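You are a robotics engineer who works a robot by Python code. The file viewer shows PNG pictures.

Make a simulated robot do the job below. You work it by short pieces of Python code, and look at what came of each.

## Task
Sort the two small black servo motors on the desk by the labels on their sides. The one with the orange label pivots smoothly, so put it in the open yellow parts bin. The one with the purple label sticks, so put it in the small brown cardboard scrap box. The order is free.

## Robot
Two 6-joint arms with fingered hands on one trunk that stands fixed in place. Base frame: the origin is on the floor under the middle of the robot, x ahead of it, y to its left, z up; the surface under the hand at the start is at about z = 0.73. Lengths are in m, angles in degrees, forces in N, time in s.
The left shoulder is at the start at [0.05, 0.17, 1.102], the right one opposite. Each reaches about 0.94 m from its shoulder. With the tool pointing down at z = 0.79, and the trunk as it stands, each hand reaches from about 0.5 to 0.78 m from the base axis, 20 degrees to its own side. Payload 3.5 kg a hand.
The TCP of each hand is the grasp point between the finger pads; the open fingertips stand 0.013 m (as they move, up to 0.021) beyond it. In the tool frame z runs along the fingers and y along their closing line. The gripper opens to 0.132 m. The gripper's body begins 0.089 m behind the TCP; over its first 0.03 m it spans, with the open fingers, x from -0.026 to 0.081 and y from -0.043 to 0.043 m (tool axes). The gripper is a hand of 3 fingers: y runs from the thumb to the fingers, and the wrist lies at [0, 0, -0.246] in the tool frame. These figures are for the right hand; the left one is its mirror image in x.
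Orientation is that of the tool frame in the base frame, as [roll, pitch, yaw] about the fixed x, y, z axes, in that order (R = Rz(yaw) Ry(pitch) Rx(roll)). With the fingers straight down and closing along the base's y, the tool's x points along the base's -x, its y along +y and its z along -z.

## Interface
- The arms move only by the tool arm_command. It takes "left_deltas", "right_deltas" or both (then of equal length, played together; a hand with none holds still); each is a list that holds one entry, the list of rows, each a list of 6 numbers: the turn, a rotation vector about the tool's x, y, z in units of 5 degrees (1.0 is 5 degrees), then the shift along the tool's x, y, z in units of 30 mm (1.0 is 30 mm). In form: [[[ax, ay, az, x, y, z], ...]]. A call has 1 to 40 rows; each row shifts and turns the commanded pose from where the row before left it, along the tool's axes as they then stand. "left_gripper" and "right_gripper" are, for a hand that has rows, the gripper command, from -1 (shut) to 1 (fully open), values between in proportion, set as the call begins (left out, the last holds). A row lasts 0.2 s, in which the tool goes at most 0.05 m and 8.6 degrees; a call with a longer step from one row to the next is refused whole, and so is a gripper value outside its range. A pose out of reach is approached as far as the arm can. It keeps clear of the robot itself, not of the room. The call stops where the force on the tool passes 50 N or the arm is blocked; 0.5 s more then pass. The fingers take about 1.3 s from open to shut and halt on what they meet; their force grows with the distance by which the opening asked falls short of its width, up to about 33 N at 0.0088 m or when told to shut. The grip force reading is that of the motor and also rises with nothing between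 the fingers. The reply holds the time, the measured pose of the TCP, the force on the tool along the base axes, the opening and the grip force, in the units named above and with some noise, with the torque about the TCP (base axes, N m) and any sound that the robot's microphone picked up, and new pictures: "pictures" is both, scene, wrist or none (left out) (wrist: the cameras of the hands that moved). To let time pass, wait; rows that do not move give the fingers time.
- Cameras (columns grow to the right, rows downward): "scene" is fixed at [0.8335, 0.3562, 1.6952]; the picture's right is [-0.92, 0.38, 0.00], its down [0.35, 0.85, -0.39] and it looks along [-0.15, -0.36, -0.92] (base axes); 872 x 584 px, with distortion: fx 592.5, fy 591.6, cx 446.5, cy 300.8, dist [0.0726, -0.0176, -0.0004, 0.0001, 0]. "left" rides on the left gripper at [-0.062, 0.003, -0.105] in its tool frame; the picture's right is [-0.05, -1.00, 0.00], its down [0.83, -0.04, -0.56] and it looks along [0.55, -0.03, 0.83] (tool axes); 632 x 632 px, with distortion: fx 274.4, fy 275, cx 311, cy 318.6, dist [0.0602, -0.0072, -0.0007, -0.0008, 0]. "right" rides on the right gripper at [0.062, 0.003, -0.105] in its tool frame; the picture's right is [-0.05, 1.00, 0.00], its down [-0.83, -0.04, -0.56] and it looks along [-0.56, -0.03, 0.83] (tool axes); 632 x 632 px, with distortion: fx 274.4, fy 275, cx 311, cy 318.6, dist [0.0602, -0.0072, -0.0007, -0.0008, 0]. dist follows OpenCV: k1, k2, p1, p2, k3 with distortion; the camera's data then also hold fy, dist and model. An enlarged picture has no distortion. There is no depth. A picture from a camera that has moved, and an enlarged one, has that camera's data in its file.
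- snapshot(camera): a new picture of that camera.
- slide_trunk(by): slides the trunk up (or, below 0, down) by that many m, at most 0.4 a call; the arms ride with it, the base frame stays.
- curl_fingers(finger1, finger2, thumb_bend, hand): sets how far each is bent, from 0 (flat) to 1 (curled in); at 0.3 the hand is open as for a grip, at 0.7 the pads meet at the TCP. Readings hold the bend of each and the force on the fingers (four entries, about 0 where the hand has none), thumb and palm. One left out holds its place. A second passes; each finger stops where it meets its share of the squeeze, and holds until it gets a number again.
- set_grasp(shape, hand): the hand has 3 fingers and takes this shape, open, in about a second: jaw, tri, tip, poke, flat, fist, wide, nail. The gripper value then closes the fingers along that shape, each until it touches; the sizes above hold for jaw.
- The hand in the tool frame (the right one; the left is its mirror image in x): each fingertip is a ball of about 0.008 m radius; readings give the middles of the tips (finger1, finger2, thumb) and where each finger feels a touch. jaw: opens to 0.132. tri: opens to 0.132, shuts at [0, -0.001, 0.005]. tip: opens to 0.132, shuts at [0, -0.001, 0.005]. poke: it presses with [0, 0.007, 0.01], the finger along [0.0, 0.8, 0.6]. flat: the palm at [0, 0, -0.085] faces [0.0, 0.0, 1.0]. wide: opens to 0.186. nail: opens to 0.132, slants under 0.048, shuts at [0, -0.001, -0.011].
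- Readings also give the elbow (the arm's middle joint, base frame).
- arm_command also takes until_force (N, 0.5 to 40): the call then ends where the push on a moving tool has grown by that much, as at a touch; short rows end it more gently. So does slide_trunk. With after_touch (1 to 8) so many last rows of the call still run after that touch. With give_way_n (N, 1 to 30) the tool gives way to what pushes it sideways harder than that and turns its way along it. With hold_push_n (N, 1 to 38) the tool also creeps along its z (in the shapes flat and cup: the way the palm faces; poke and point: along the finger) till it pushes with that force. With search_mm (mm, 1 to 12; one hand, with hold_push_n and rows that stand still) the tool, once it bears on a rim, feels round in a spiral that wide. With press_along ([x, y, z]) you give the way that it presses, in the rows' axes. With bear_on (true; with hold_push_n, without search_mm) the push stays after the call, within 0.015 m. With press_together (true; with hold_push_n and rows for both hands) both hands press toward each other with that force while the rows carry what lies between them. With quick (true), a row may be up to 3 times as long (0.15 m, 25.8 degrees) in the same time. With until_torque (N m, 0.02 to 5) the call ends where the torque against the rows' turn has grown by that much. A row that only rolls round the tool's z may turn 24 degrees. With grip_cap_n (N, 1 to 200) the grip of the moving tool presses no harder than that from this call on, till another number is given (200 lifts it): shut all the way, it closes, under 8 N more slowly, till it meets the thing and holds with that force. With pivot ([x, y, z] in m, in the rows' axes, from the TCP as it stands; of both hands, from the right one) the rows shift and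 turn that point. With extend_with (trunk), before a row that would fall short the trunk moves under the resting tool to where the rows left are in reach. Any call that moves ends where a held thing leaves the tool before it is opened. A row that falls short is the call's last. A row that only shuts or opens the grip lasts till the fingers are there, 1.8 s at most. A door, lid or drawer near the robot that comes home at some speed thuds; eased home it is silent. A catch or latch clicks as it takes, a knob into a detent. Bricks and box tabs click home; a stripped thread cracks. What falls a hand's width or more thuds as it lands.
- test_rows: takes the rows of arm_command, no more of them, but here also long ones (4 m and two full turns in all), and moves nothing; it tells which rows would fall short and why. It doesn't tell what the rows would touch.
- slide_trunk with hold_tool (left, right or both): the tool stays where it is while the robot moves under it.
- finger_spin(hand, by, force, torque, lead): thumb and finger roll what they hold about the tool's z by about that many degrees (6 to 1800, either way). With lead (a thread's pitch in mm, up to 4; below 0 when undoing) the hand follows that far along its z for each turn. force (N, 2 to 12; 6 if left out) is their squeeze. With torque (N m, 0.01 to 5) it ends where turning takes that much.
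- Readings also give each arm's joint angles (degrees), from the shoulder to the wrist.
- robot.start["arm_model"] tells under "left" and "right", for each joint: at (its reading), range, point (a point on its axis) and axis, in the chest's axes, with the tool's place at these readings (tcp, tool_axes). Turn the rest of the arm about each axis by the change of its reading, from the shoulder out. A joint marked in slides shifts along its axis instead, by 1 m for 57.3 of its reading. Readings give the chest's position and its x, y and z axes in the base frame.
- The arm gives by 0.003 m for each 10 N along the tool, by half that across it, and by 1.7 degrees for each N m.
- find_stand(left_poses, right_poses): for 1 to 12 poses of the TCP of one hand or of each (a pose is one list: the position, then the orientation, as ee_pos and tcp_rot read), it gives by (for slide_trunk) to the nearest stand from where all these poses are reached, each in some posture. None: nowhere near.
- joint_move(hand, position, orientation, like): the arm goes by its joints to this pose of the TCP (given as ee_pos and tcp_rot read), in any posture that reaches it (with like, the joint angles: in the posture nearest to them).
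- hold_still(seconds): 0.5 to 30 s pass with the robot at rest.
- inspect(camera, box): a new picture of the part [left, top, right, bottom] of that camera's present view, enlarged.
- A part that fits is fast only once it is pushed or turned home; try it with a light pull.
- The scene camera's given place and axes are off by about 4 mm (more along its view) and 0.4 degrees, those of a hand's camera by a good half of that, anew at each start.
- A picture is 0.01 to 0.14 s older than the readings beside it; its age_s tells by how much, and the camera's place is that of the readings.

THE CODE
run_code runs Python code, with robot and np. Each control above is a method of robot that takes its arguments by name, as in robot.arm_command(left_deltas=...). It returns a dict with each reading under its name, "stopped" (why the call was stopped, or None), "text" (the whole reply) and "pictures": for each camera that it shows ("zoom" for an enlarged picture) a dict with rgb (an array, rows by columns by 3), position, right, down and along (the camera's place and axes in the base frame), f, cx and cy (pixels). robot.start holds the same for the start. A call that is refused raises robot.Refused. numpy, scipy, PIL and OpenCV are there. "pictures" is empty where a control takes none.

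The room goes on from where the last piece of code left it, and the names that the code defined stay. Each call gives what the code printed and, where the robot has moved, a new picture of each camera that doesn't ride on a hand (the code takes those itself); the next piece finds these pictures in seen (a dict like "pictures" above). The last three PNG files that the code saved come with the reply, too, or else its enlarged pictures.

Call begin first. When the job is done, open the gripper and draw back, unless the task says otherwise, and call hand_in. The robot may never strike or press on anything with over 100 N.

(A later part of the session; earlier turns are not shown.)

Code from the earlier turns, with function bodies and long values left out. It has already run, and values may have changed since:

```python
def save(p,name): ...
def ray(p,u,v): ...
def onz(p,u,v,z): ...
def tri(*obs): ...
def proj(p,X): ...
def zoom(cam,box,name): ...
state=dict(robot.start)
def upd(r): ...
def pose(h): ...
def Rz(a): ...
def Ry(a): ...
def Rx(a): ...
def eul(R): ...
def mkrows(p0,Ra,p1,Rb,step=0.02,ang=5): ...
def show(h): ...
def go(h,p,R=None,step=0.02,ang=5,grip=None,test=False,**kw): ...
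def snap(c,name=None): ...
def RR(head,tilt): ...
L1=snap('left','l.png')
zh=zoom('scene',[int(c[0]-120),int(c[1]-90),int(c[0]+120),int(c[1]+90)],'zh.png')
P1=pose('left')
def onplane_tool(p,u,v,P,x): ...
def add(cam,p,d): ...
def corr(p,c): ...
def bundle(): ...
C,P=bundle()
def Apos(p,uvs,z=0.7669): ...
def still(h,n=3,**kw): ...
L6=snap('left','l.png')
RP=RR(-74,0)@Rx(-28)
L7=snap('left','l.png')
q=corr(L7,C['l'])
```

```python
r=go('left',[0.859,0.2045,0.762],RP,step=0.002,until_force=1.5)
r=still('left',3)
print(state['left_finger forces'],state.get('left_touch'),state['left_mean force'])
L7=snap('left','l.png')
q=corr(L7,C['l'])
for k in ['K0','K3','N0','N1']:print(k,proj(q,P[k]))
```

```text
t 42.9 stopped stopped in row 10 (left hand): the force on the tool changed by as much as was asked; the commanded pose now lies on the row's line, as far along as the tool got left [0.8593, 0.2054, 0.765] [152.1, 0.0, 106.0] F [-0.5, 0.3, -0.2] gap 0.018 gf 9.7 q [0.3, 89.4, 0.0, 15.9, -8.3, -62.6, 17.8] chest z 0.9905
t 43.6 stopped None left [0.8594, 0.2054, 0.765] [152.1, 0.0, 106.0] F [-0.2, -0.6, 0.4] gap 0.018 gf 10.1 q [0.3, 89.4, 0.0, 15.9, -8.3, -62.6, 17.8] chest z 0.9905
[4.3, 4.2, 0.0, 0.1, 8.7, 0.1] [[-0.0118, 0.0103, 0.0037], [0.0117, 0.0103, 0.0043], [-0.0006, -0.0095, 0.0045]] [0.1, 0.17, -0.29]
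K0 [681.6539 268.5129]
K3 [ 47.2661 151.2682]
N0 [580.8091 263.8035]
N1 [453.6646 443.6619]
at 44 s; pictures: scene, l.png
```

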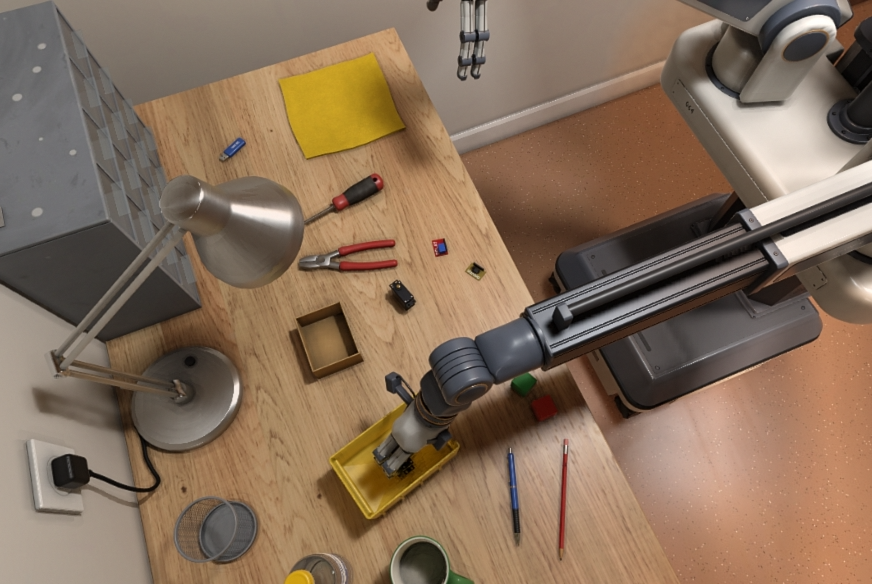

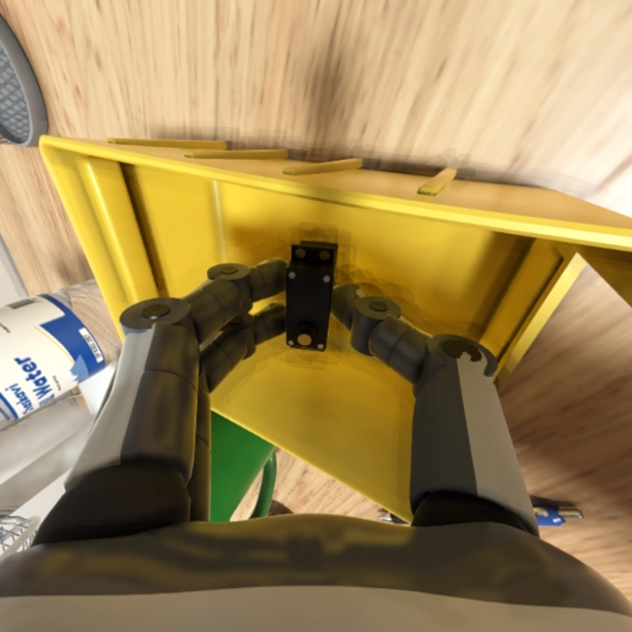

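```python
r=upd(robot.curl_fingers(finger1=0.61,finger2=0.61,hand='left'));show('left');print(state['left_bend'],state['left_finger forces'])
r=upd(robot.curl_fingers(finger1=0.52,finger2=0.52,thumb_bend=0.63,hand='left'));show('left');print(state['left_bend'],state['left_finger forces'],state['left_fingertips'])
L8=snap('left','l.png')
```

```text
t 44.5 stopped None left [0.8594, 0.2054, 0.7652] [152.1, 0.0, 106.0] F [-0.7, 0.6, 0.5] gap 0.026 gf 0.0 q [0.3, 89.4, 0.0, 15.9, -8.3, -62.6, 17.8] chest z 0.9905
[0.61, 0.61, 0.64] [0.0, 0.1, 0.0, 0.1, 0.0, 0.0]
t 45.8 stopped None left [0.8593, 0.2054, 0.7652] [152.1, 0.0, 106.0] F [-0.5, -0.1, -0.3] gap 0.0449 gf 0.0 q [0.3, 89.4, 0.0, 15.9, -8.3, -62.6, 17.8] chest z 0.9905
[0.52, 0.52, 0.63] [0.0, 0.0, 0.0, 0.0, 0.1, 0.0] [[-0.0117, 0.0378, 0.0053], [0.0118, 0.0361, 0.0055], [0.0008, -0.0217, 0.0046]]
at 46 s; pictures: scene, l.png
```

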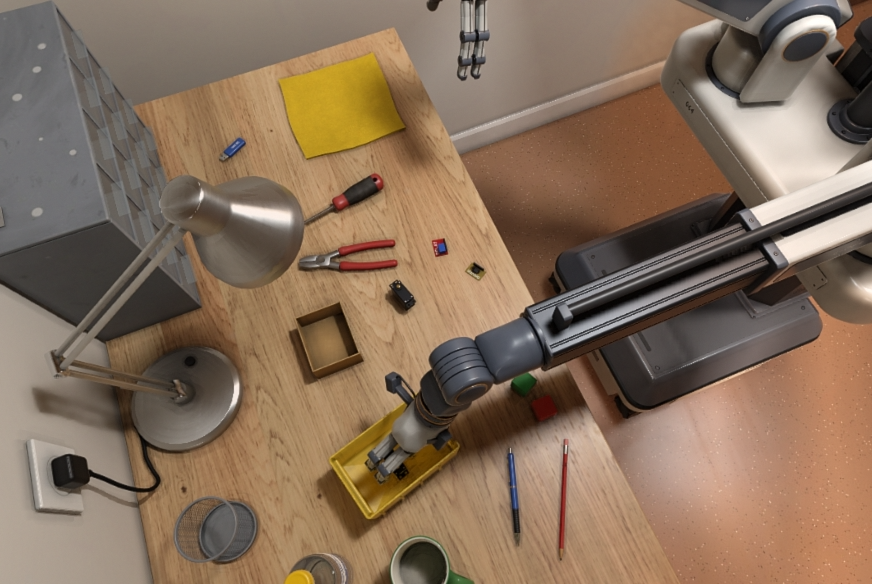

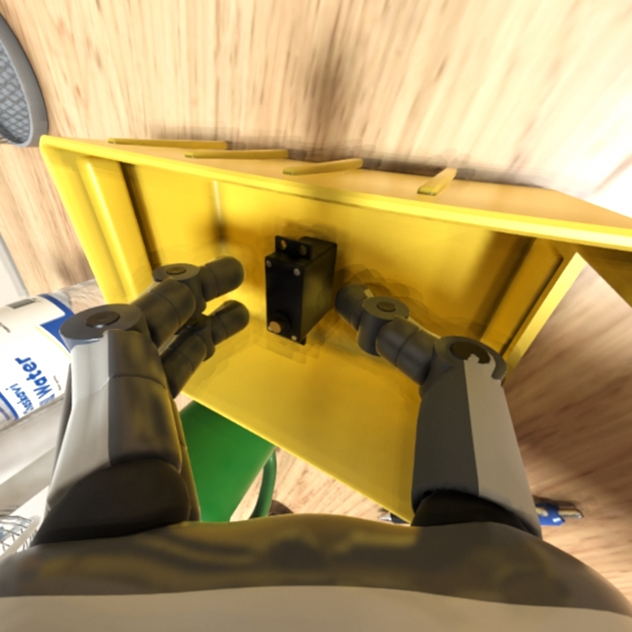

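```python
P7=pose('left')
r=go('left',[0.858,0.2054,0.81],RP,step=0.006,until_force=4)
r=go('left',[0.835,0.195,0.88],RP,step=0.015)
q=corr(zh,C['s']);ql=corr(L1,C['l'])
for n,a,b in [('thj2',(316,259),(397,308)),('thj1',(359,180),(478,356)),('fj2',(377,440),(206,270)),('fj1',(465,421),(133,314))]:
    X,e=tri((q,*a),(ql,*b));print(n,P1[1].T@(X-P1[0]),e)
ql=corr(L7,C['l'])
for n,uv,x in [('thj2',(378,306),-0.0095),('thj1',(459,350),-0.011),('fj2',(229,270),-0.0215),('fj1',(156,311),-0.023)]:
    print(n,onplane_tool(ql,*uv,P7,x))
zb=zoom('scene',[270,260,500,530],'zb.png')
```

```text
t 47.9 stopped None left [0.8573, 0.204, 0.8088] [152.1, 0.0, 106.0] F [0.1, 0.0, 0.5] gap 0.0449 gf 0.0 q [0.2, 93.0, 0.0, 15.9, -8.0, -66.2, 17.3] chest z 0.9905
t 49.7 stopped None left [0.835, 0.195, 0.8806] [151.7, 0.2, 106.0] F [0.6, -0.7, -1.1] gap 0.0449 gf 0.1 q [-0.5, 99.1, 0.0, 14.9, -7.9, -71.8, 17.2] chest z 0.9905
thj2 [-0.0106 -0.0353 -0.0157] [0.00056927785129082, 0.0005692778512907689]
thj1 [-0.0124 -0.0521 -0.0453] [0.0003632024197179839, 0.00036320241971789414]
fj2 [-0.0214  0.0397 -0.0116] [0.00015008709217447327, 0.0001500870921745319]
fj1 [-0.0219  0.0495 -0.0446] [0.0003637871038980075, 0.0003637871038979339]
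thj2 [-0.0095 -0.0278 -0.0138]
thj1 [-0.011  -0.0474 -0.0416]
fj2 [-0.0215  0.0311 -0.0122]
fj1 [-0.023   0.0426 -0.0446]
at 50 s; pictures: scene, zb.png
```

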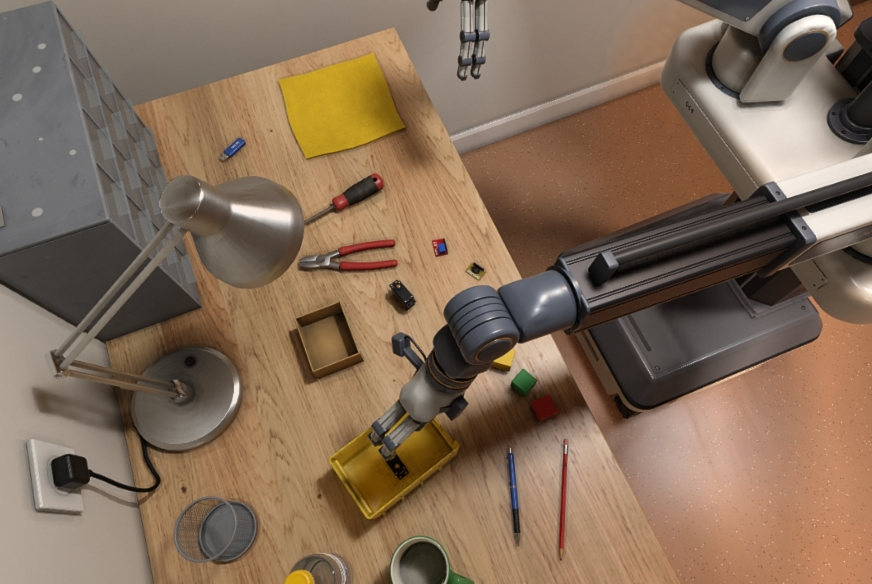

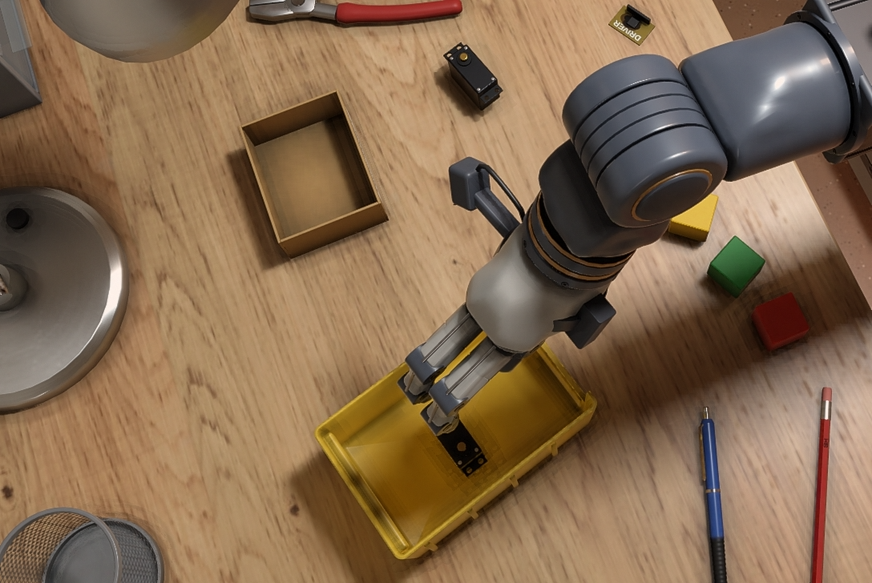

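```python
from scipy.optimize import minimize
def handpts(o):
    pts=[]
    chains=[[(x,0.017+o,0.005,.008),(x,0.031+o*.9,-0.012,.0098),(x,0.0435+o*.7,-0.0445,.0105),(x,0.03,-0.088,.011)] for x in(-.012,.012)]+[[(0,-0.017-o,0.004,.008),(0,-0.028-o*.9,-0.0145,.0105),(0,-0.047-o*.7,-0.043,.0115),(0,-0.03,-0.088,.012)]]
    for c in chains:
        c=np.array(c)
        for i in range(3):pts+=list(np.linspace(c[i],c[i+1],12))
    return np.array(pts)
HP=handpts(0.004)
bx=[0.8613,0.9397,-0.0689,0.030];zt=0.776;w=0.002
def walls(bx):return [((bx[0],bx[2],.73),(bx[0]+w,bx[3],zt)),((bx[1]-w,bx[2],.73),(bx[1],bx[3],zt)),((bx[0],bx[2],.73),(bx[1],bx[2]+w,zt)),((bx[0],bx[3]-w,.73),(bx[1],bx[3],zt))]
def dist(X):
    out=[]
    for lo,hi in walls(bx):
        d=np.maximum(np.array(lo)-X,X-np.array(hi));out.append(np.linalg.norm(np.maximum(d,0),axis=1)+np.minimum(d.max(1),0))
    return np.array(out)
def servo_tool(t1,zc,off=0):
    R=RR(0,t1);p=np.array([off,0,zc])-R[:,2]*0.005
    pts=[(a*.02,b*.01,z) for a in(-1,1) for b in(-1,1) for z in np.linspace(0,.037,5)]+[(a*.027,b*.009,.028) for a in(-1,1) for b in(-1,1)]
    return (np.array(pts)-p)@R
def evalp(v,SP,drop):
    x,y,hd,t2=v;R=RR(hd,t2);S=SP@R.T;z=0.732+drop-S[:,2].min();p=np.array([x,y,z])
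    ch=(dist(HP[:,:3]@R.T+p)-HP[:,3]).min(1);S=S+p
    cs=min(S[:,0].min()-bx[0]-w,bx[1]-w-S[:,0].max(),S[:,1].min()-bx[2]-w,bx[3]-w-S[:,1].max())
    wr=p-R[:,2]*0.246;reach=np.hypot(wr[0]-0.0505,wr[1]-0.17)
    return ch,cs,reach,z
for t1,zc in [(25,.028),(30,.027),(35,.026),(45,.025)]:
  for drop in(0,0.004,0.008):
    SP=servo_tool(t1,zc)
    def f(u):
        ch,cs,re,z=evalp([u[0]/100,u[1]/100,u[2]*10,u[3]*10],SP,drop);return -min(ch.min(),cs)+5*max(0,re-0.697)
    s=min([minimize(f,[90.2,-2,h,4.7],method='Nelder-Mead',options=dict(initial_simplex=np.array([90.2,-2,h,4.7])+np.vstack([np.zeros(4),np.eye(4)*0.3]))) for h in(-2,-1,0)],key=lambda s:s.fun)
    v=s.x*[.01,.01,10,10];print(t1,zc,drop,v,evalp(v,SP,drop))
```

```text
25 0.028 0 [  0.893   -0.027  -12.4812  43.1587] (array([0.0004, 0.0203, 0.0004, 0.0004]), np.float64(0.006068980464499442), np.float64(0.6969999470348419), np.float64(0.7684858203670407))
25 0.028 0.004 [ 0.896  -0.0255 -7.2169 44.3193] (array([0.0027, 0.0192, 0.0027, 0.0027]), np.float64(0.009100468144975116), np.float64(0.6969995817857875), np.float64(0.7726172409050895))
25 0.028 0.008 [ 0.8979 -0.0251 -4.6952 45.3082] (array([0.0051, 0.0187, 0.0051, 0.0051]), np.float64(0.007011293304561406), np.float64(0.6969997056767633), np.float64(0.7767173588300003))
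30 0.027 0 [ 0.9042 -0.0229 -0.9766 48.0888] (array([-0.001 ,  0.0134, -0.001 , -0.001 ]), np.float64(0.0022173436899793897), np.float64(0.696999226335028), np.float64(0.7672152635919394))
30 0.027 0.004 [ 0.9037 -0.0233 -0.6256 48.0451] (array([0.0015, 0.0141, 0.0015, 0.0015]), np.float64(0.0028203545747820247), np.float64(0.6969985397190549), np.float64(0.7712099923421812))
30 0.027 0.008 [ 0.9025 -0.0238 -0.8984 47.611 ] (array([0.004 , 0.0156, 0.004 , 0.004 ]), np.float64(0.004145121815980146), np.float64(0.6969865320722461), np.float64(0.7751564380944003))
35 0.026 0 [ 0.9051 -0.0226 -0.7892 48.4097] (array([-0.0023,  0.0126, -0.0023, -0.0023]), np.float64(0.002980859713674011), np.float64(0.6969988816865915), np.float64(0.7652483997298053))
35 0.026 0.004 [ 0.9028 -0.0234 -1.7903 47.4227] (array([0.0003, 0.0145, 0.0003, 0.0003]), np.float64(0.005022482247055704), np.float64(0.6969974451926194), np.float64(0.7690766386186904))
35 0.026 0.008 [ 0.902  -0.0238 -1.5999 47.2291] (array([0.0027, 0.0155, 0.0028, 0.0027]), np.float64(0.005861375630331955), np.float64(0.6969995599225681), np.float64(0.7730417843006137))
45 0.025 0 [ 0.9051 -0.0225 -1.6203 48.1614] (array([-0.0046,  0.0123, -0.0046, -0.0046]), np.float64(0.0018795198046240857), np.float64(0.696998859883253), np.float64(0.7614000916642757))
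45 0.025 0.004 [ 0.9048 -0.0226 -0.9061 48.3081] (array([-0.0022,  0.0128, -0.0022, -0.0022]), np.float64(0.0021972321426265706), np.float64(0.6969996370911349), np.float64(0.7654380661620475))
45 0.025 0.008 [ 0.9062 -0.0224  0.8933 49.3588] (array([0.0004, 0.0122, 0.0004, 0.0004]), np.float64(0.0008700278988656995), np.float64(0.6969996150125339), np.float64(0.7697043419165752))
at 50 s; pictures: none, as the robot has not moved
```

```python
for t1,zc,off in [(22,.028,0),(22,.028,0.004),(22,.029,0.004)]:
  for drop in(0,0.003):
    SP=servo_tool(t1,zc,off)
    def f(u):
        ch,cs,re,z=evalp([u[0]/100,u[1]/100,u[2]*10,u[3]*10],SP,drop);return -min(ch.min(),cs)+5*max(0,re-0.697)+max(0,u[0]/100-0.893-off)
    s=min([minimize(f,[89.5,-2.5,h,4.5],method='Nelder-Mead',options=dict(initial_simplex=np.array([89.5,-2.5,h,4.5])+np.vstack([np.zeros(4),np.eye(4)*0.3]))) for h in(-2,-1,0)],key=lambda s:s.fun)
    v=s.x*[.01,.01,10,10];print(t1,zc,off,drop,v,evalp(v,SP,drop))
Bc=np.mean([P['B%d'%i] for i in range(4)],0)
RB=RR(-72.7,22)
gB=np.array([Bc[0],Bc[1],0.758])+0.004*Rz(-72.7)[:,0]-RB[:,2]*0.005
print(gB)
r=go('left',[0.75,0.05,0.88],RR(-72.7,22),step=0.02,ang=4,grip=0.046/0.066-1)
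r=go('left',gB-RB[:,2]*0.055,RB,step=0.015)
L9=snap('left','l.png')
c=proj(L9,Bc);print(c)
b4=zoom('left',[int(c[0]-80),int(c[1]-80),int(c[0]+80),int(c[1]+80)],'b4.png')
print([proj(corr(b4,C['l']),P['B%d'%i]) for i in range(5)])
```

```text
22 0.028 0 0 [  0.8924  -0.0268 -11.7812  42.9759] (array([0.0007, 0.0211, 0.0007, 0.0007]), np.float64(0.005946282338182287), np.float64(0.6969786367930625), np.float64(0.7689621771047104))
22 0.028 0 0.003 [  0.8917  -0.0268 -11.9976  42.7498] (array([0.0025, 0.0217, 0.0025, 0.0025]), np.float64(0.005169820350446887), np.float64(0.6969976197489618), np.float64(0.7719412048002384))
22 0.028 0.004 0 [ 0.8966 -0.0253 -6.9867 44.5265] (array([0.0015, 0.0186, 0.0015, 0.0015]), np.float64(0.007231134866484969), np.float64(0.6969998311606521), np.float64(0.7706229493865571))
22 0.028 0.004 0.003 [ 0.8962 -0.0254 -6.8236 44.4507] (array([0.0033, 0.0191, 0.0033, 0.0033]), np.float64(0.006891941139760218), np.float64(0.6969978615931887), np.float64(0.7736124171162259))
22 0.029 0.004 0 [  0.893   -0.0264 -10.4525  43.1596] (array([0.0021, 0.021 , 0.0021, 0.0021]), np.float64(0.003317810872760731), np.float64(0.6969984799286469), np.float64(0.7713552410180395))
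22 0.029 0.004 0.003 [ 0.8965 -0.0254 -6.4056 44.5933] (array([0.0038, 0.0191, 0.0038, 0.0038]), np.float64(0.007639361418158576), np.float64(0.6969997834075866), np.float64(0.7745554351491916))
[ 0.7589 -0.051   0.7626]
t 52.0 stopped None left [0.749, 0.0486, 0.8806] [-179.9, 21.7, 107.4] F [-0.3, 0.2, 0.0] gap 0.0457 gf 0.0 q [-2.8, 100.0, 0.0, 15.0, 20.4, -92.1, 22.3] chest z 0.9905
t 53.8 stopped None left [0.7534, -0.0304, 0.8128] [179.7, 21.9, 107.1] F [0.1, 1.3, 0.8] gap 0.0457 gf 0.1 q [-9.6, 94.2, 0.0, 15.2, 19.5, -84.1, 26.4] chest z 0.9905
[313.2198 259.4658]
[array([266.6783, 199.9744]), array([360.0797, 204.9101]), array([258.3609, 431.8936]), array([347.2237, 435.1043]), array([312.9996, 249.4008])]
at 54 s; pictures: scene, l.png, b4.png
```

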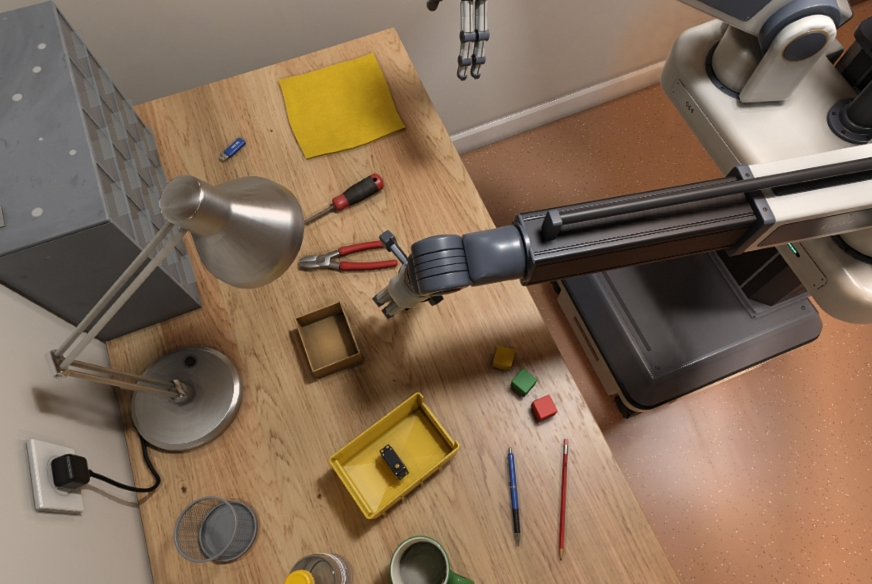

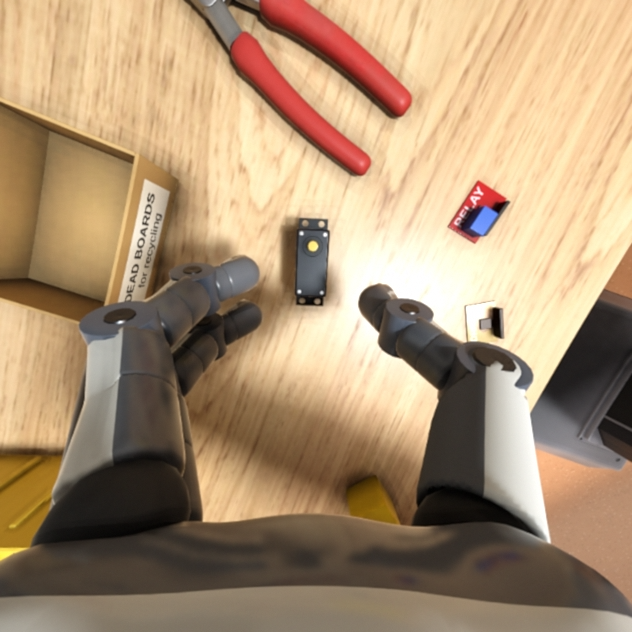

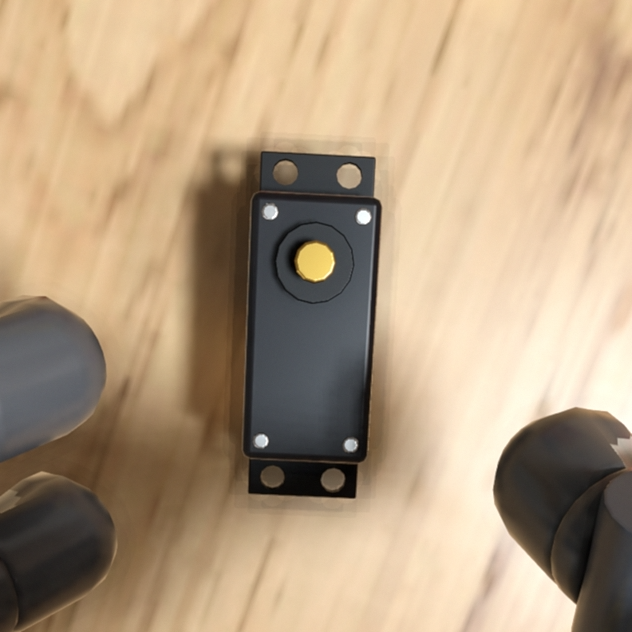

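```python
Bc,hB=Apos(b4,[(270,212),(363,217),(261,441),(351,445)],z=0.767)
hB-=180
RB=RR(hB,22)
gB=np.array([Bc[0],Bc[1],0.7578])+0.0035*Rz(hB)[:,0]-RB[:,2]*0.005+RB[:,1]*0.0005
print(gB)
r=go('left',gB,RB,step=0.005,until_force=4)
b5=zoom('left',[220,210,400,390],'b5.png')
p,R=pose('left');print([p+R@np.array(t) for t in state['left_fingertips']])
```

```text
[[ 0.7691 -0.0621  0.767 ]
 [ 0.7557 -0.0662  0.767 ]
 [ 0.7589 -0.029   0.767 ]
 [ 0.7454 -0.0332  0.767 ]] centre [ 0.7573 -0.0476  0.767 ] len 0.03451976898422143 head 107.19680407149706
[ 0.7582 -0.049   0.7624]
t 56.4 stopped None left [0.7574, -0.0487, 0.7628] [-179.8, 22.3, 107.3] F [-0.7, -0.4, 0.6] gap 0.0457 gf 0.1 q [-10.7, 90.0, 0.0, 15.6, 20.0, -79.9, 26.2] chest z 0.9905
[array([ 0.7907, -0.0514,  0.7628]), array([ 0.7848, -0.0304,  0.7534]), array([ 0.7277, -0.0593,  0.7589])]
at 56 s; pictures: scene, b5.png
```

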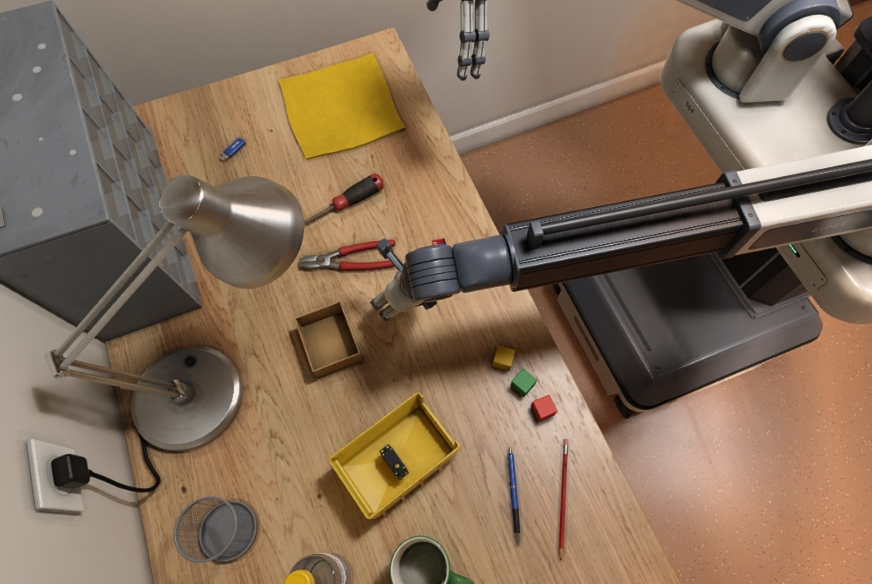

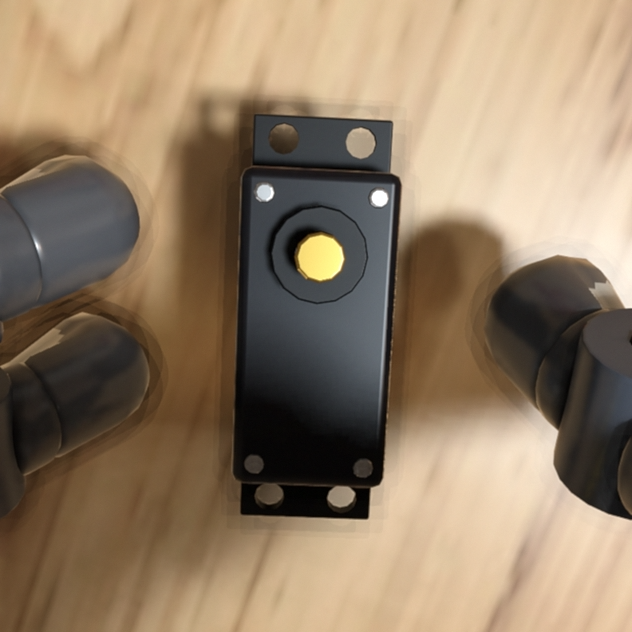

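```python
r=still('left',8,left_gripper=-1,grip_cap_n=7)
print(state['left_finger forces'],state.get('left_touch'),state['left_mean force'])
PgB=pose('left')
b6=zoom('left',[220,210,400,390],'b6.png')
```

```text
t 59.4 stopped None left [0.7574, -0.0484, 0.7627] [-179.8, 22.3, 107.3] F [-0.2, -0.9, 0.1] gap 0.0163 gf 6.7 q [-10.7, 90.0, 0.0, 15.6, 20.0, -79.8, 26.2] chest z 0.9905
[3.2, 2.9, 0.1, 0.0, 6.2, 0.1] [[-0.0112, 0.0101, 0.0054], [0.0127, 0.0098, 0.0056], [-0.0006, -0.01, 0.0037]] [0.11, 0.11, 0.11]
at 59 s; pictures: scene, b6.png
```

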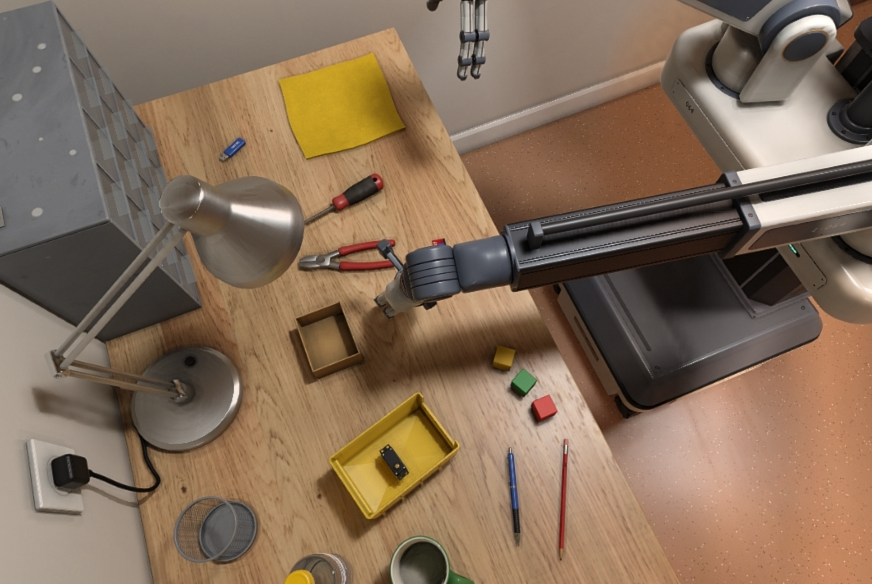

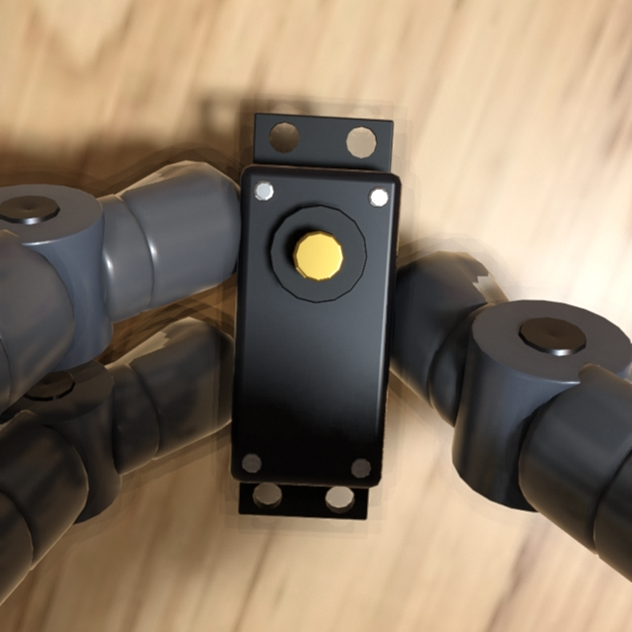

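```python
r=go('left',pose('left')[0]+[0,0,0.02],step=0.005,grip_cap_n=10)
r=go('left',[0.752,-0.045,0.845],step=0.015)
RQ=RR(-7,45)
r=go('left',[0.82,-0.02,0.845],RQ,step=0.015,ang=4)
r=upd(robot.slide_trunk(by=-0.025,hold_tool='left'));show('left')
L10=snap('left','l.png')
print(state['left_finger forces'])
q=corr(L10,C['l'])
for k in ['X0','X1','X2','X3']:print(k,proj(q,P[k]))
x1=zoom('left',[220,110,420,310],'x1.png')
```

```text
t 60.9 stopped None left [0.758, -0.0494, 0.7828] [-179.8, 22.3, 107.3] F [-0.3, 0.1, -0.6] gap 0.0171 gf 10.3 q [-10.8, 91.7, 0.0, 15.6, 19.9, -81.4, 26.8] chest z 0.9905
t 62.3 stopped None left [0.7525, -0.0443, 0.8441] [-179.8, 22.3, 107.3] F [0.0, -1.3, -1.4] gap 0.0171 gf 9.6 q [-10.5, 96.8, 0.0, 15.5, 19.7, -86.3, 28.3] chest z 0.9905
t 66.4 stopped None left [0.8189, -0.0195, 0.8461] [-180.0, 44.9, 172.8] F [0.4, -0.2, -0.3] gap 0.0171 gf 9.6 q [-15.8, 92.7, 0.0, 11.4, -8.2, -48.3, 101.6] chest z 0.9905
t 67.5 stopped None left [0.8193, -0.02, 0.8459] [-180.0, 45.0, 172.8] F [-0.3, -0.5, 0.3] gap 0.0171 gf 9.9 q [-15.8, 95.1, 0.0, 11.5, -7.9, -50.7, 101.1] chest z 0.9658
[4.6, 4.2, 0.1, 0.0, 8.7, 0.0]
X0 [365.6088 266.5127]
X1 [232.5094 277.5371]
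X2 [228.4825 180.0575]
X3 [354.1206 173.6664]
at 67 s; pictures: scene, l.png, x1.png
```

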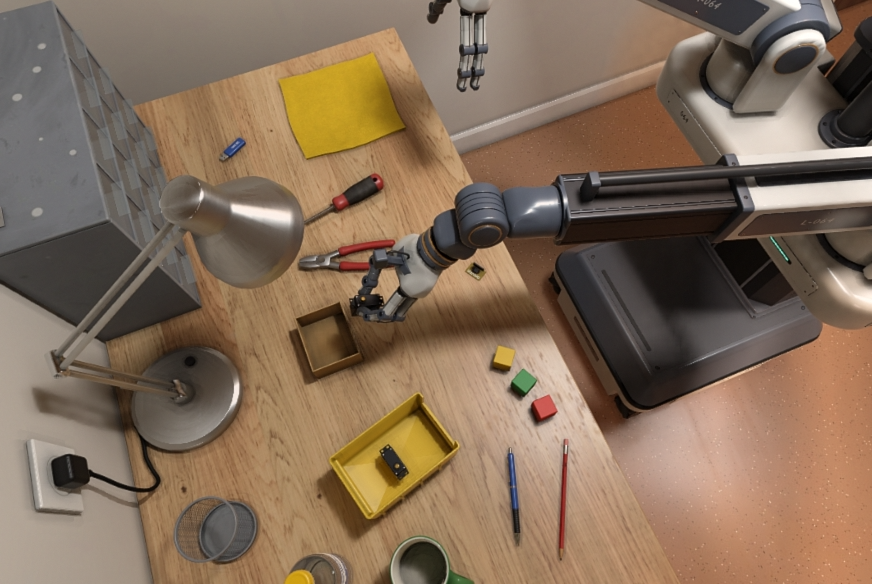

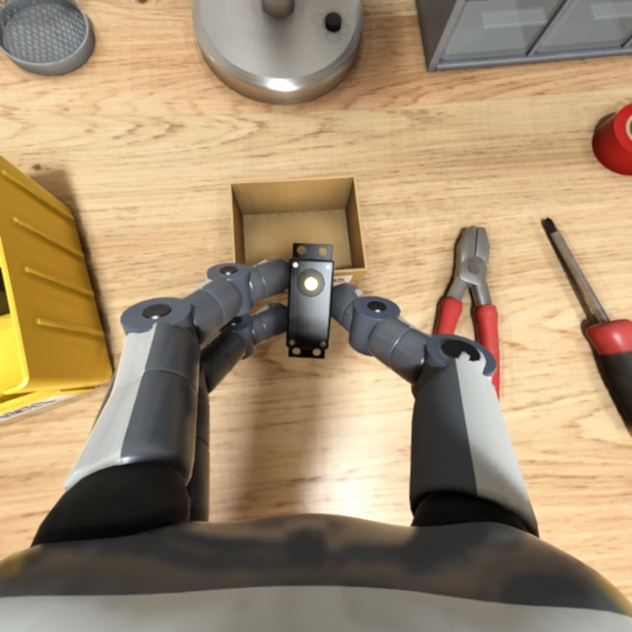

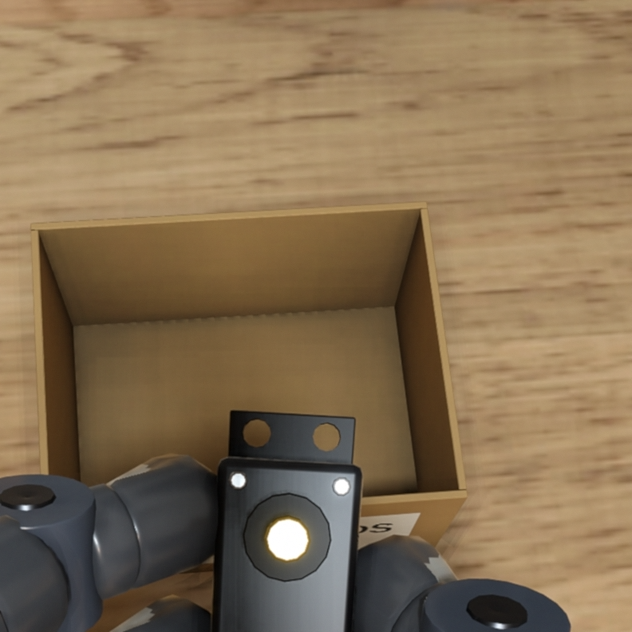

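```python
q=corr(x1,C['l'])
for n,uv in [('X0',(466,497)),('X2',(31,224)),('X3',(427,202))]:print(n,onz(q,*uv,0.7752),P[n])
add('l',x1,dict(X0=(466,497),X2=(31,224),X3=(427,202)))
r=go('left',[0.892,-0.025,0.835],RQ,step=0.01)
L11=snap('left','l.png')
q=corr(L11,C['l'])
for k in ['X0','X1','X2','X3']:print(k,proj(q,P[k]))
x2=zoom('left',[200,160,420,380],'x2.png')
```

```text
X0 [ 0.8592 -0.0695  0.7752] [ 0.8624 -0.0688  0.7744]
X2 [0.9384 0.0295 0.7752] [0.9402 0.0298 0.7747]
X3 [ 0.9384 -0.0699  0.7752] [ 0.9391 -0.0687  0.7758]
t 69.5 stopped None left [0.8913, -0.0244, 0.8347] [-180.0, 44.8, 173.3] F [0.7, 1.2, -1.0] gap 0.0171 gf 9.9 q [-14.7, 93.6, 0.0, 15.6, -7.5, -49.2, 100.6] chest z 0.9658
X0 [374.4539 365.6473]
X1 [222.9992 381.2927]
X2 [221.281  264.3686]
X3 [361.3355 256.4386]
at 69 s; pictures: scene, l.png, x2.png
```

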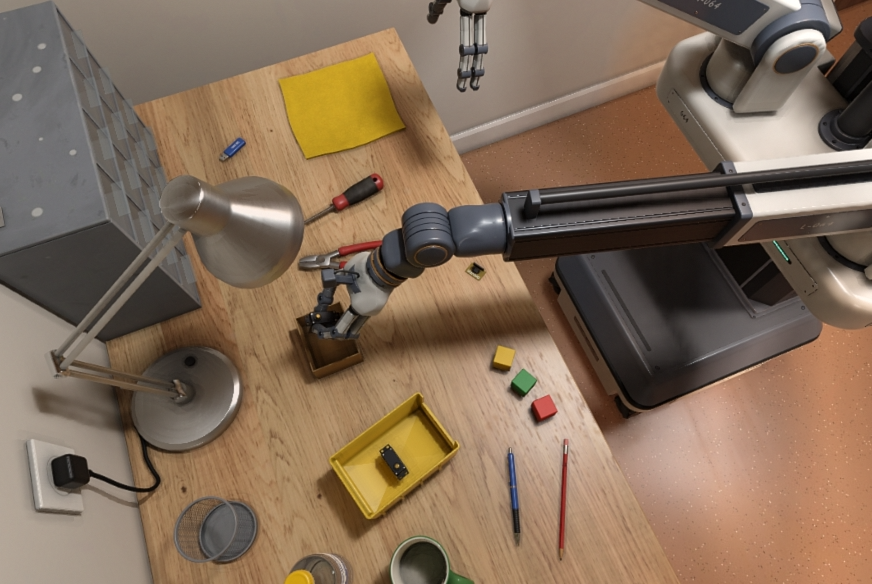

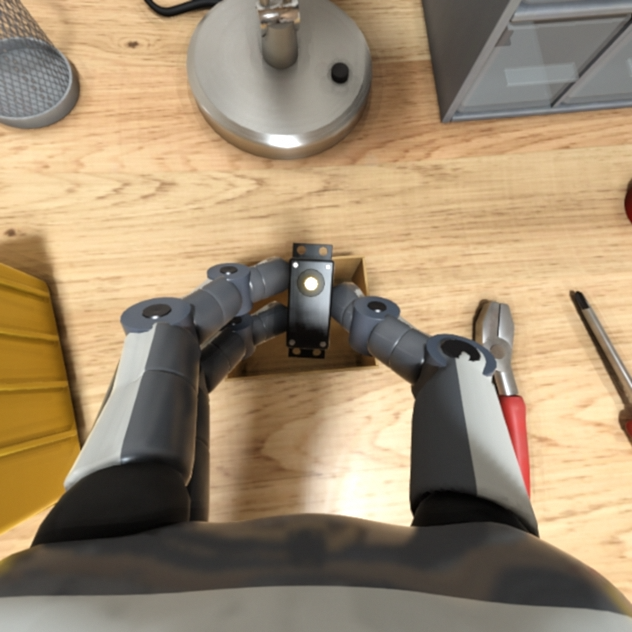

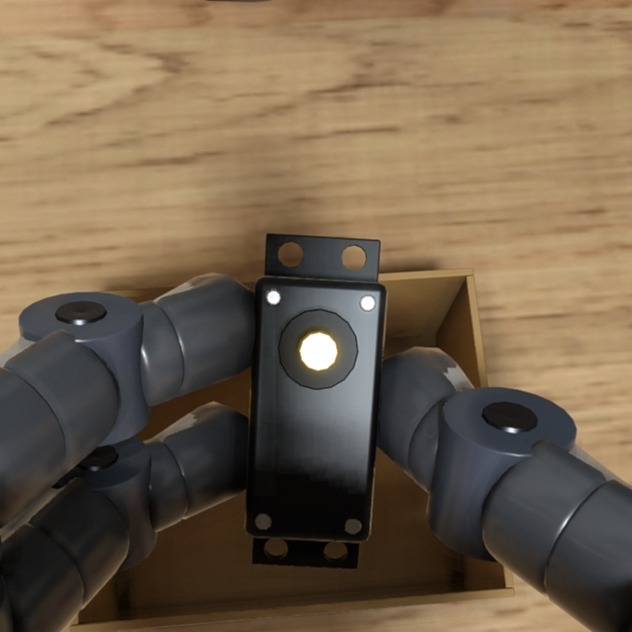

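```python
q=corr(x2,C['l'])
for n,uv in [('X0',(514,595)),('X3',(473,269))]:print(n,onz(q,*uv,0.7752),P[n])
print(tri((q,514,595),(corr(x1,C['l']),466,497)),tri((q,473,269),(corr(x1,C['l']),427,202)))
bx=[0.8600,0.9387,-0.0697,0.0296]
# servo points in the tool frame from the real grasp
Rb=Rz(hB)
pts=np.array([(a*.02,b*.01,z) for a in(-1,1) for b in(-1,1) for z in np.linspace(0,.037,5)]+[(a*.027,b*.009,.028) for a in(-1,1) for b in(-1,1)])@Rb.T+[Bc[0],Bc[1],0.730]
SP=(pts-PgB[0])@PgB[1];SP[:,1]-=SP[:,1].mean()
for drop in(0,0.003):
    def f(u):
        ch,cs,re,z=evalp([u[0]/100,u[1]/100,u[2]*10,u[3]*10],SP,drop);return -min(ch.min(),cs)+5*max(0,re-0.697)+max(0,u[0]/100-0.894)
    s=min([minimize(f,[89.3,-2.5,h,4.5],method='Nelder-Mead',options=dict(initial_simplex=np.array([89.3,-2.5,h,4.5])+np.vstack([np.zeros(4),np.eye(4)*0.3]))) for h in(-2,-1,0)],key=lambda s:s.fun)
    v=s.x*[.01,.01,10,10];print(drop,v,evalp(v,SP,drop))
print(evalp([0.894,-0.0255,-7,44],SP,0.002))
RQ=RR(-7,44)
r=go('left',[0.894,-0.0255,0.79],RQ,step=0.004,until_force=2)
x3=zoom('left',[160,170,460,470],'x3.png')
zb=zoom('scene',[270,280,400,400],'zb.png')
```

```text
X0 [ 0.8607 -0.0712  0.7752] [ 0.8624 -0.0688  0.7744]
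X3 [ 0.9404 -0.0713  0.7752] [ 0.9391 -0.0687  0.7758]
(array([ 0.8607, -0.0715,  0.7714]), [0.0008005760507411875, 0.0008005760507410722]) (array([ 0.9425, -0.072 ,  0.7701]), [0.0006556561251876795, 0.0006556561251876982])
0 [  0.8911  -0.0273 -11.8839  42.5956] (array([0.0015, 0.0213, 0.0015, 0.0015]), np.float64(0.0033340045851772988), np.float64(0.6969861170832529), np.float64(0.7699074605986015))
0.003 [ 0.8932 -0.0265 -8.7809 43.3734] (array([0.0033, 0.0203, 0.0032, 0.0032]), np.float64(0.005915664407521228), np.float64(0.6969996888901758), np.float64(0.7730144189131208))
(array([0.0019, 0.0201, 0.003 , 0.0022]), np.float64(0.007018447523759687), np.float64(0.6961579244276941), np.float64(0.7720954857578773))
t 72.3 stopped None left [0.8947, -0.0259, 0.7911] [179.8, 44.4, 172.7] F [-0.1, -0.1, 0.0] gap 0.0171 gf 10.0 q [-14.6, 90.1, 0.0, 15.8, -7.3, -46.2, 100.3] chest z 0.9658
at 72 s; pictures: scene, x3.png, zb.png
```

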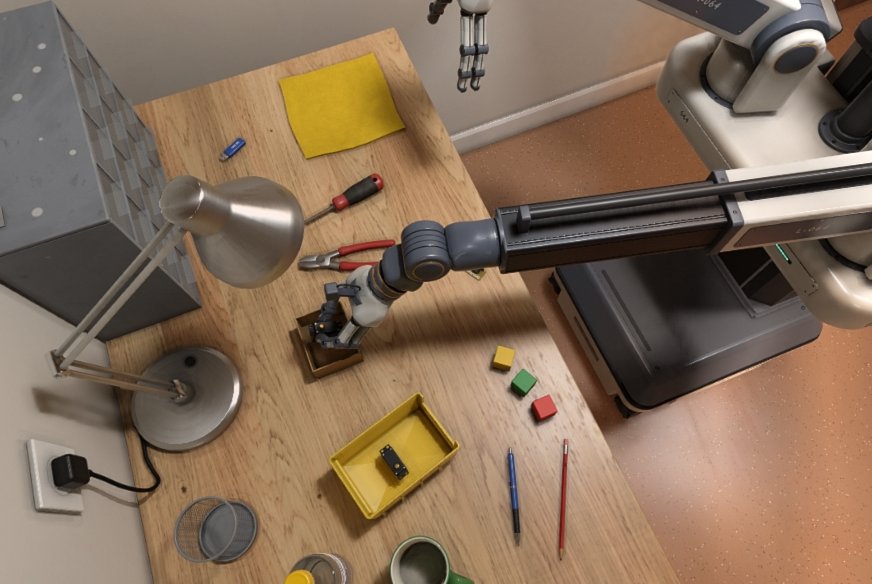

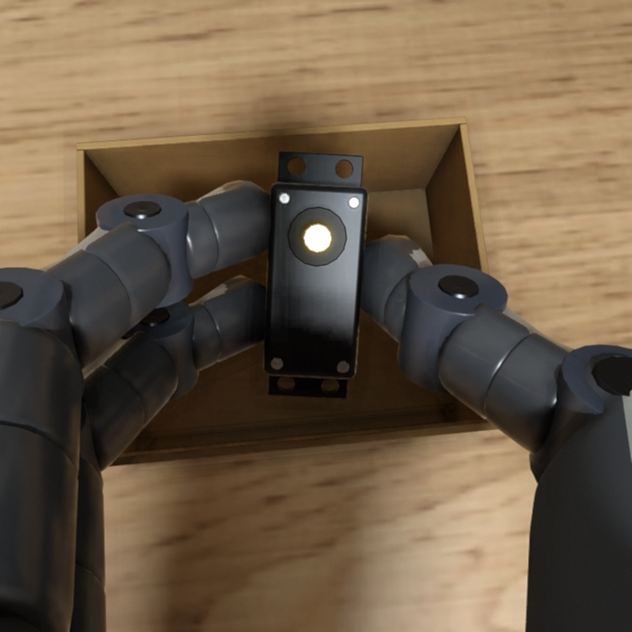

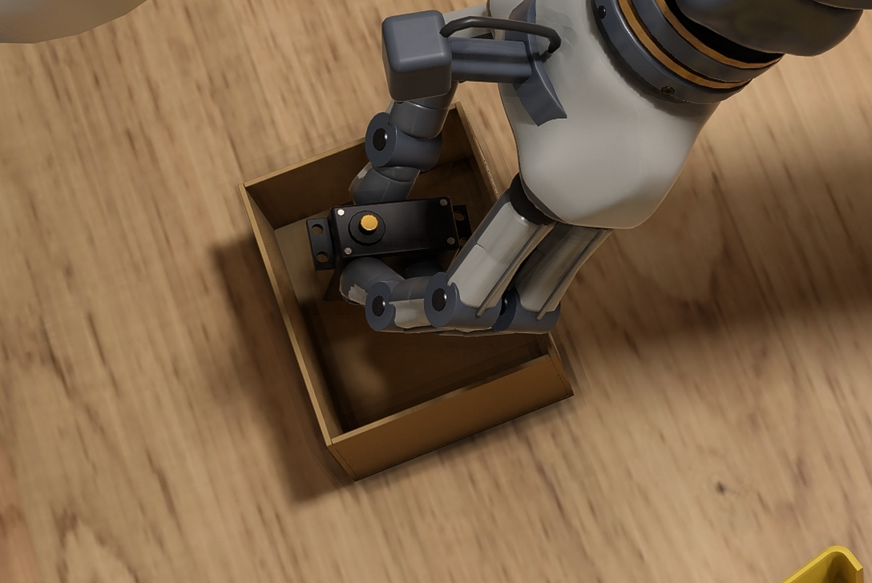

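```python
q=corr(x3,C['l'])
for n,uv in [('X2',(76,144)),('X3',(466,117))]:print(n,onz(q,*uv,0.7752),P[n])
r=go('left',[0.8945,-0.0262,0.771],RQ,step=0.002,until_force=1.5)
r=still('left',3)
print(state['left_finger forces'],state.get('left_touch'),state['left_mean force'])
x4=zoom('left',[160,170,460,470],'x4.png')
zb=zoom('scene',[270,280,400,400],'zb.png')
```

```text
X2 [0.9396 0.029  0.7752] [0.9402 0.0298 0.7747]
X3 [ 0.9399 -0.0709  0.7752] [ 0.9391 -0.0687  0.7758]
t 74.8 stopped None left [0.8943, -0.0257, 0.7701] [-180.0, 43.9, 172.8] F [0.4, -0.6, -0.6] gap 0.0171 gf 10.1 q [-14.5, 88.5, 0.0, 15.8, -7.2, -45.1, 100.4] chest z 0.9658
t 75.5 stopped None left [0.8943, -0.0257, 0.7701] [-180.0, 43.9, 172.8] F [-1.0, 0.3, -0.2] gap 0.0171 gf 10.2 q [-14.5, 88.5, 0.0, 15.8, -7.2, -45.1, 100.4] chest z 0.9658
[5.4, 3.9, 0.1, 0.0, 9.2, 0.0] [[-0.0115, 0.0094, 0.0045], [0.0121, 0.0098, 0.0048], [0.0, -0.0097, 0.0044]] [-0.1, -0.12, -0.32]
at 76 s; pictures: scene, x4.png, zb.png
```

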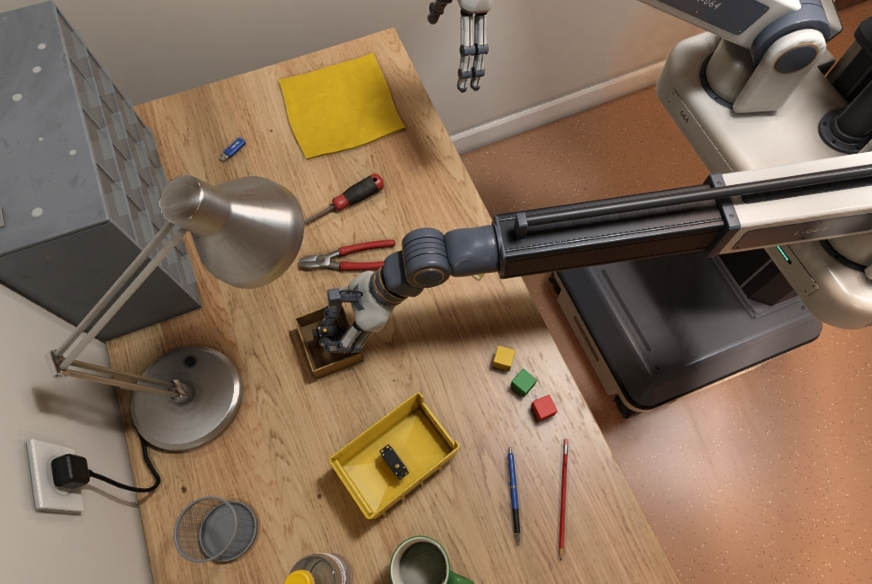

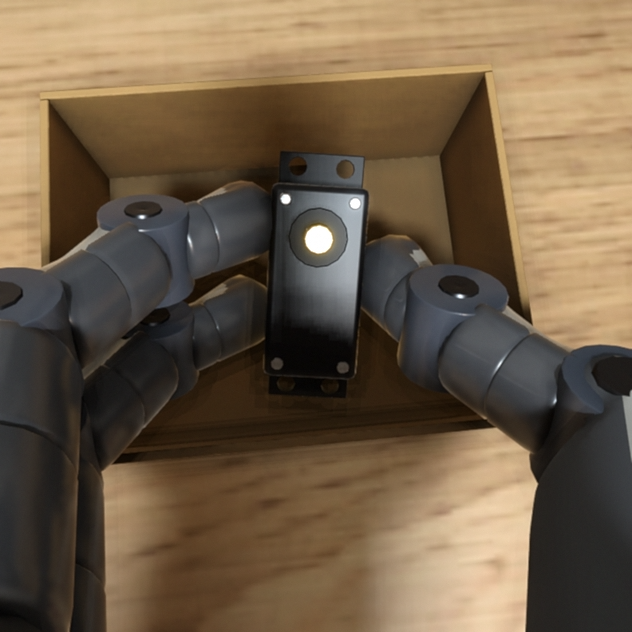

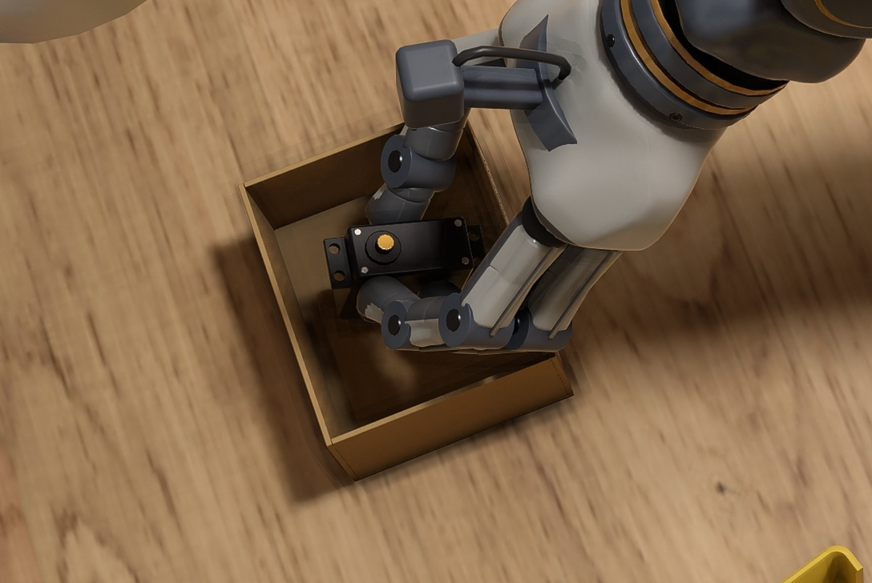

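```python
r=still('left',5,left_gripper=0.026/0.066-1)
print(state['left_finger forces'],state.get('left_touch'),state['left_mean force'],[l for l in r['text'].split('\n') if 'sound' in l.lower()])
x4=zoom('left',[160,170,460,470],'x4.png')
zb=zoom('scene',[270,280,400,400],'zb.png')
```

```text
t 77.3 stopped None left [0.8942, -0.0257, 0.7702] [-180.0, 43.9, 172.8] F [-0.3, -0.2, -0.4] gap 0.0258 gf 0.0 q [-14.5, 88.6, 0.0, 15.8, -7.2, -45.1, 100.4] chest z 0.9658
[0.0, 0.1, 0.0, 0.0, 0.0, 0.0] [[-0.0115, 0.0094, 0.0045], [0.0121, 0.0098, 0.0048], [0.0, -0.0097, 0.0044]] [-0.06, 0.2, -0.35] []
at 77 s; pictures: scene, x4.png, zb.png
```

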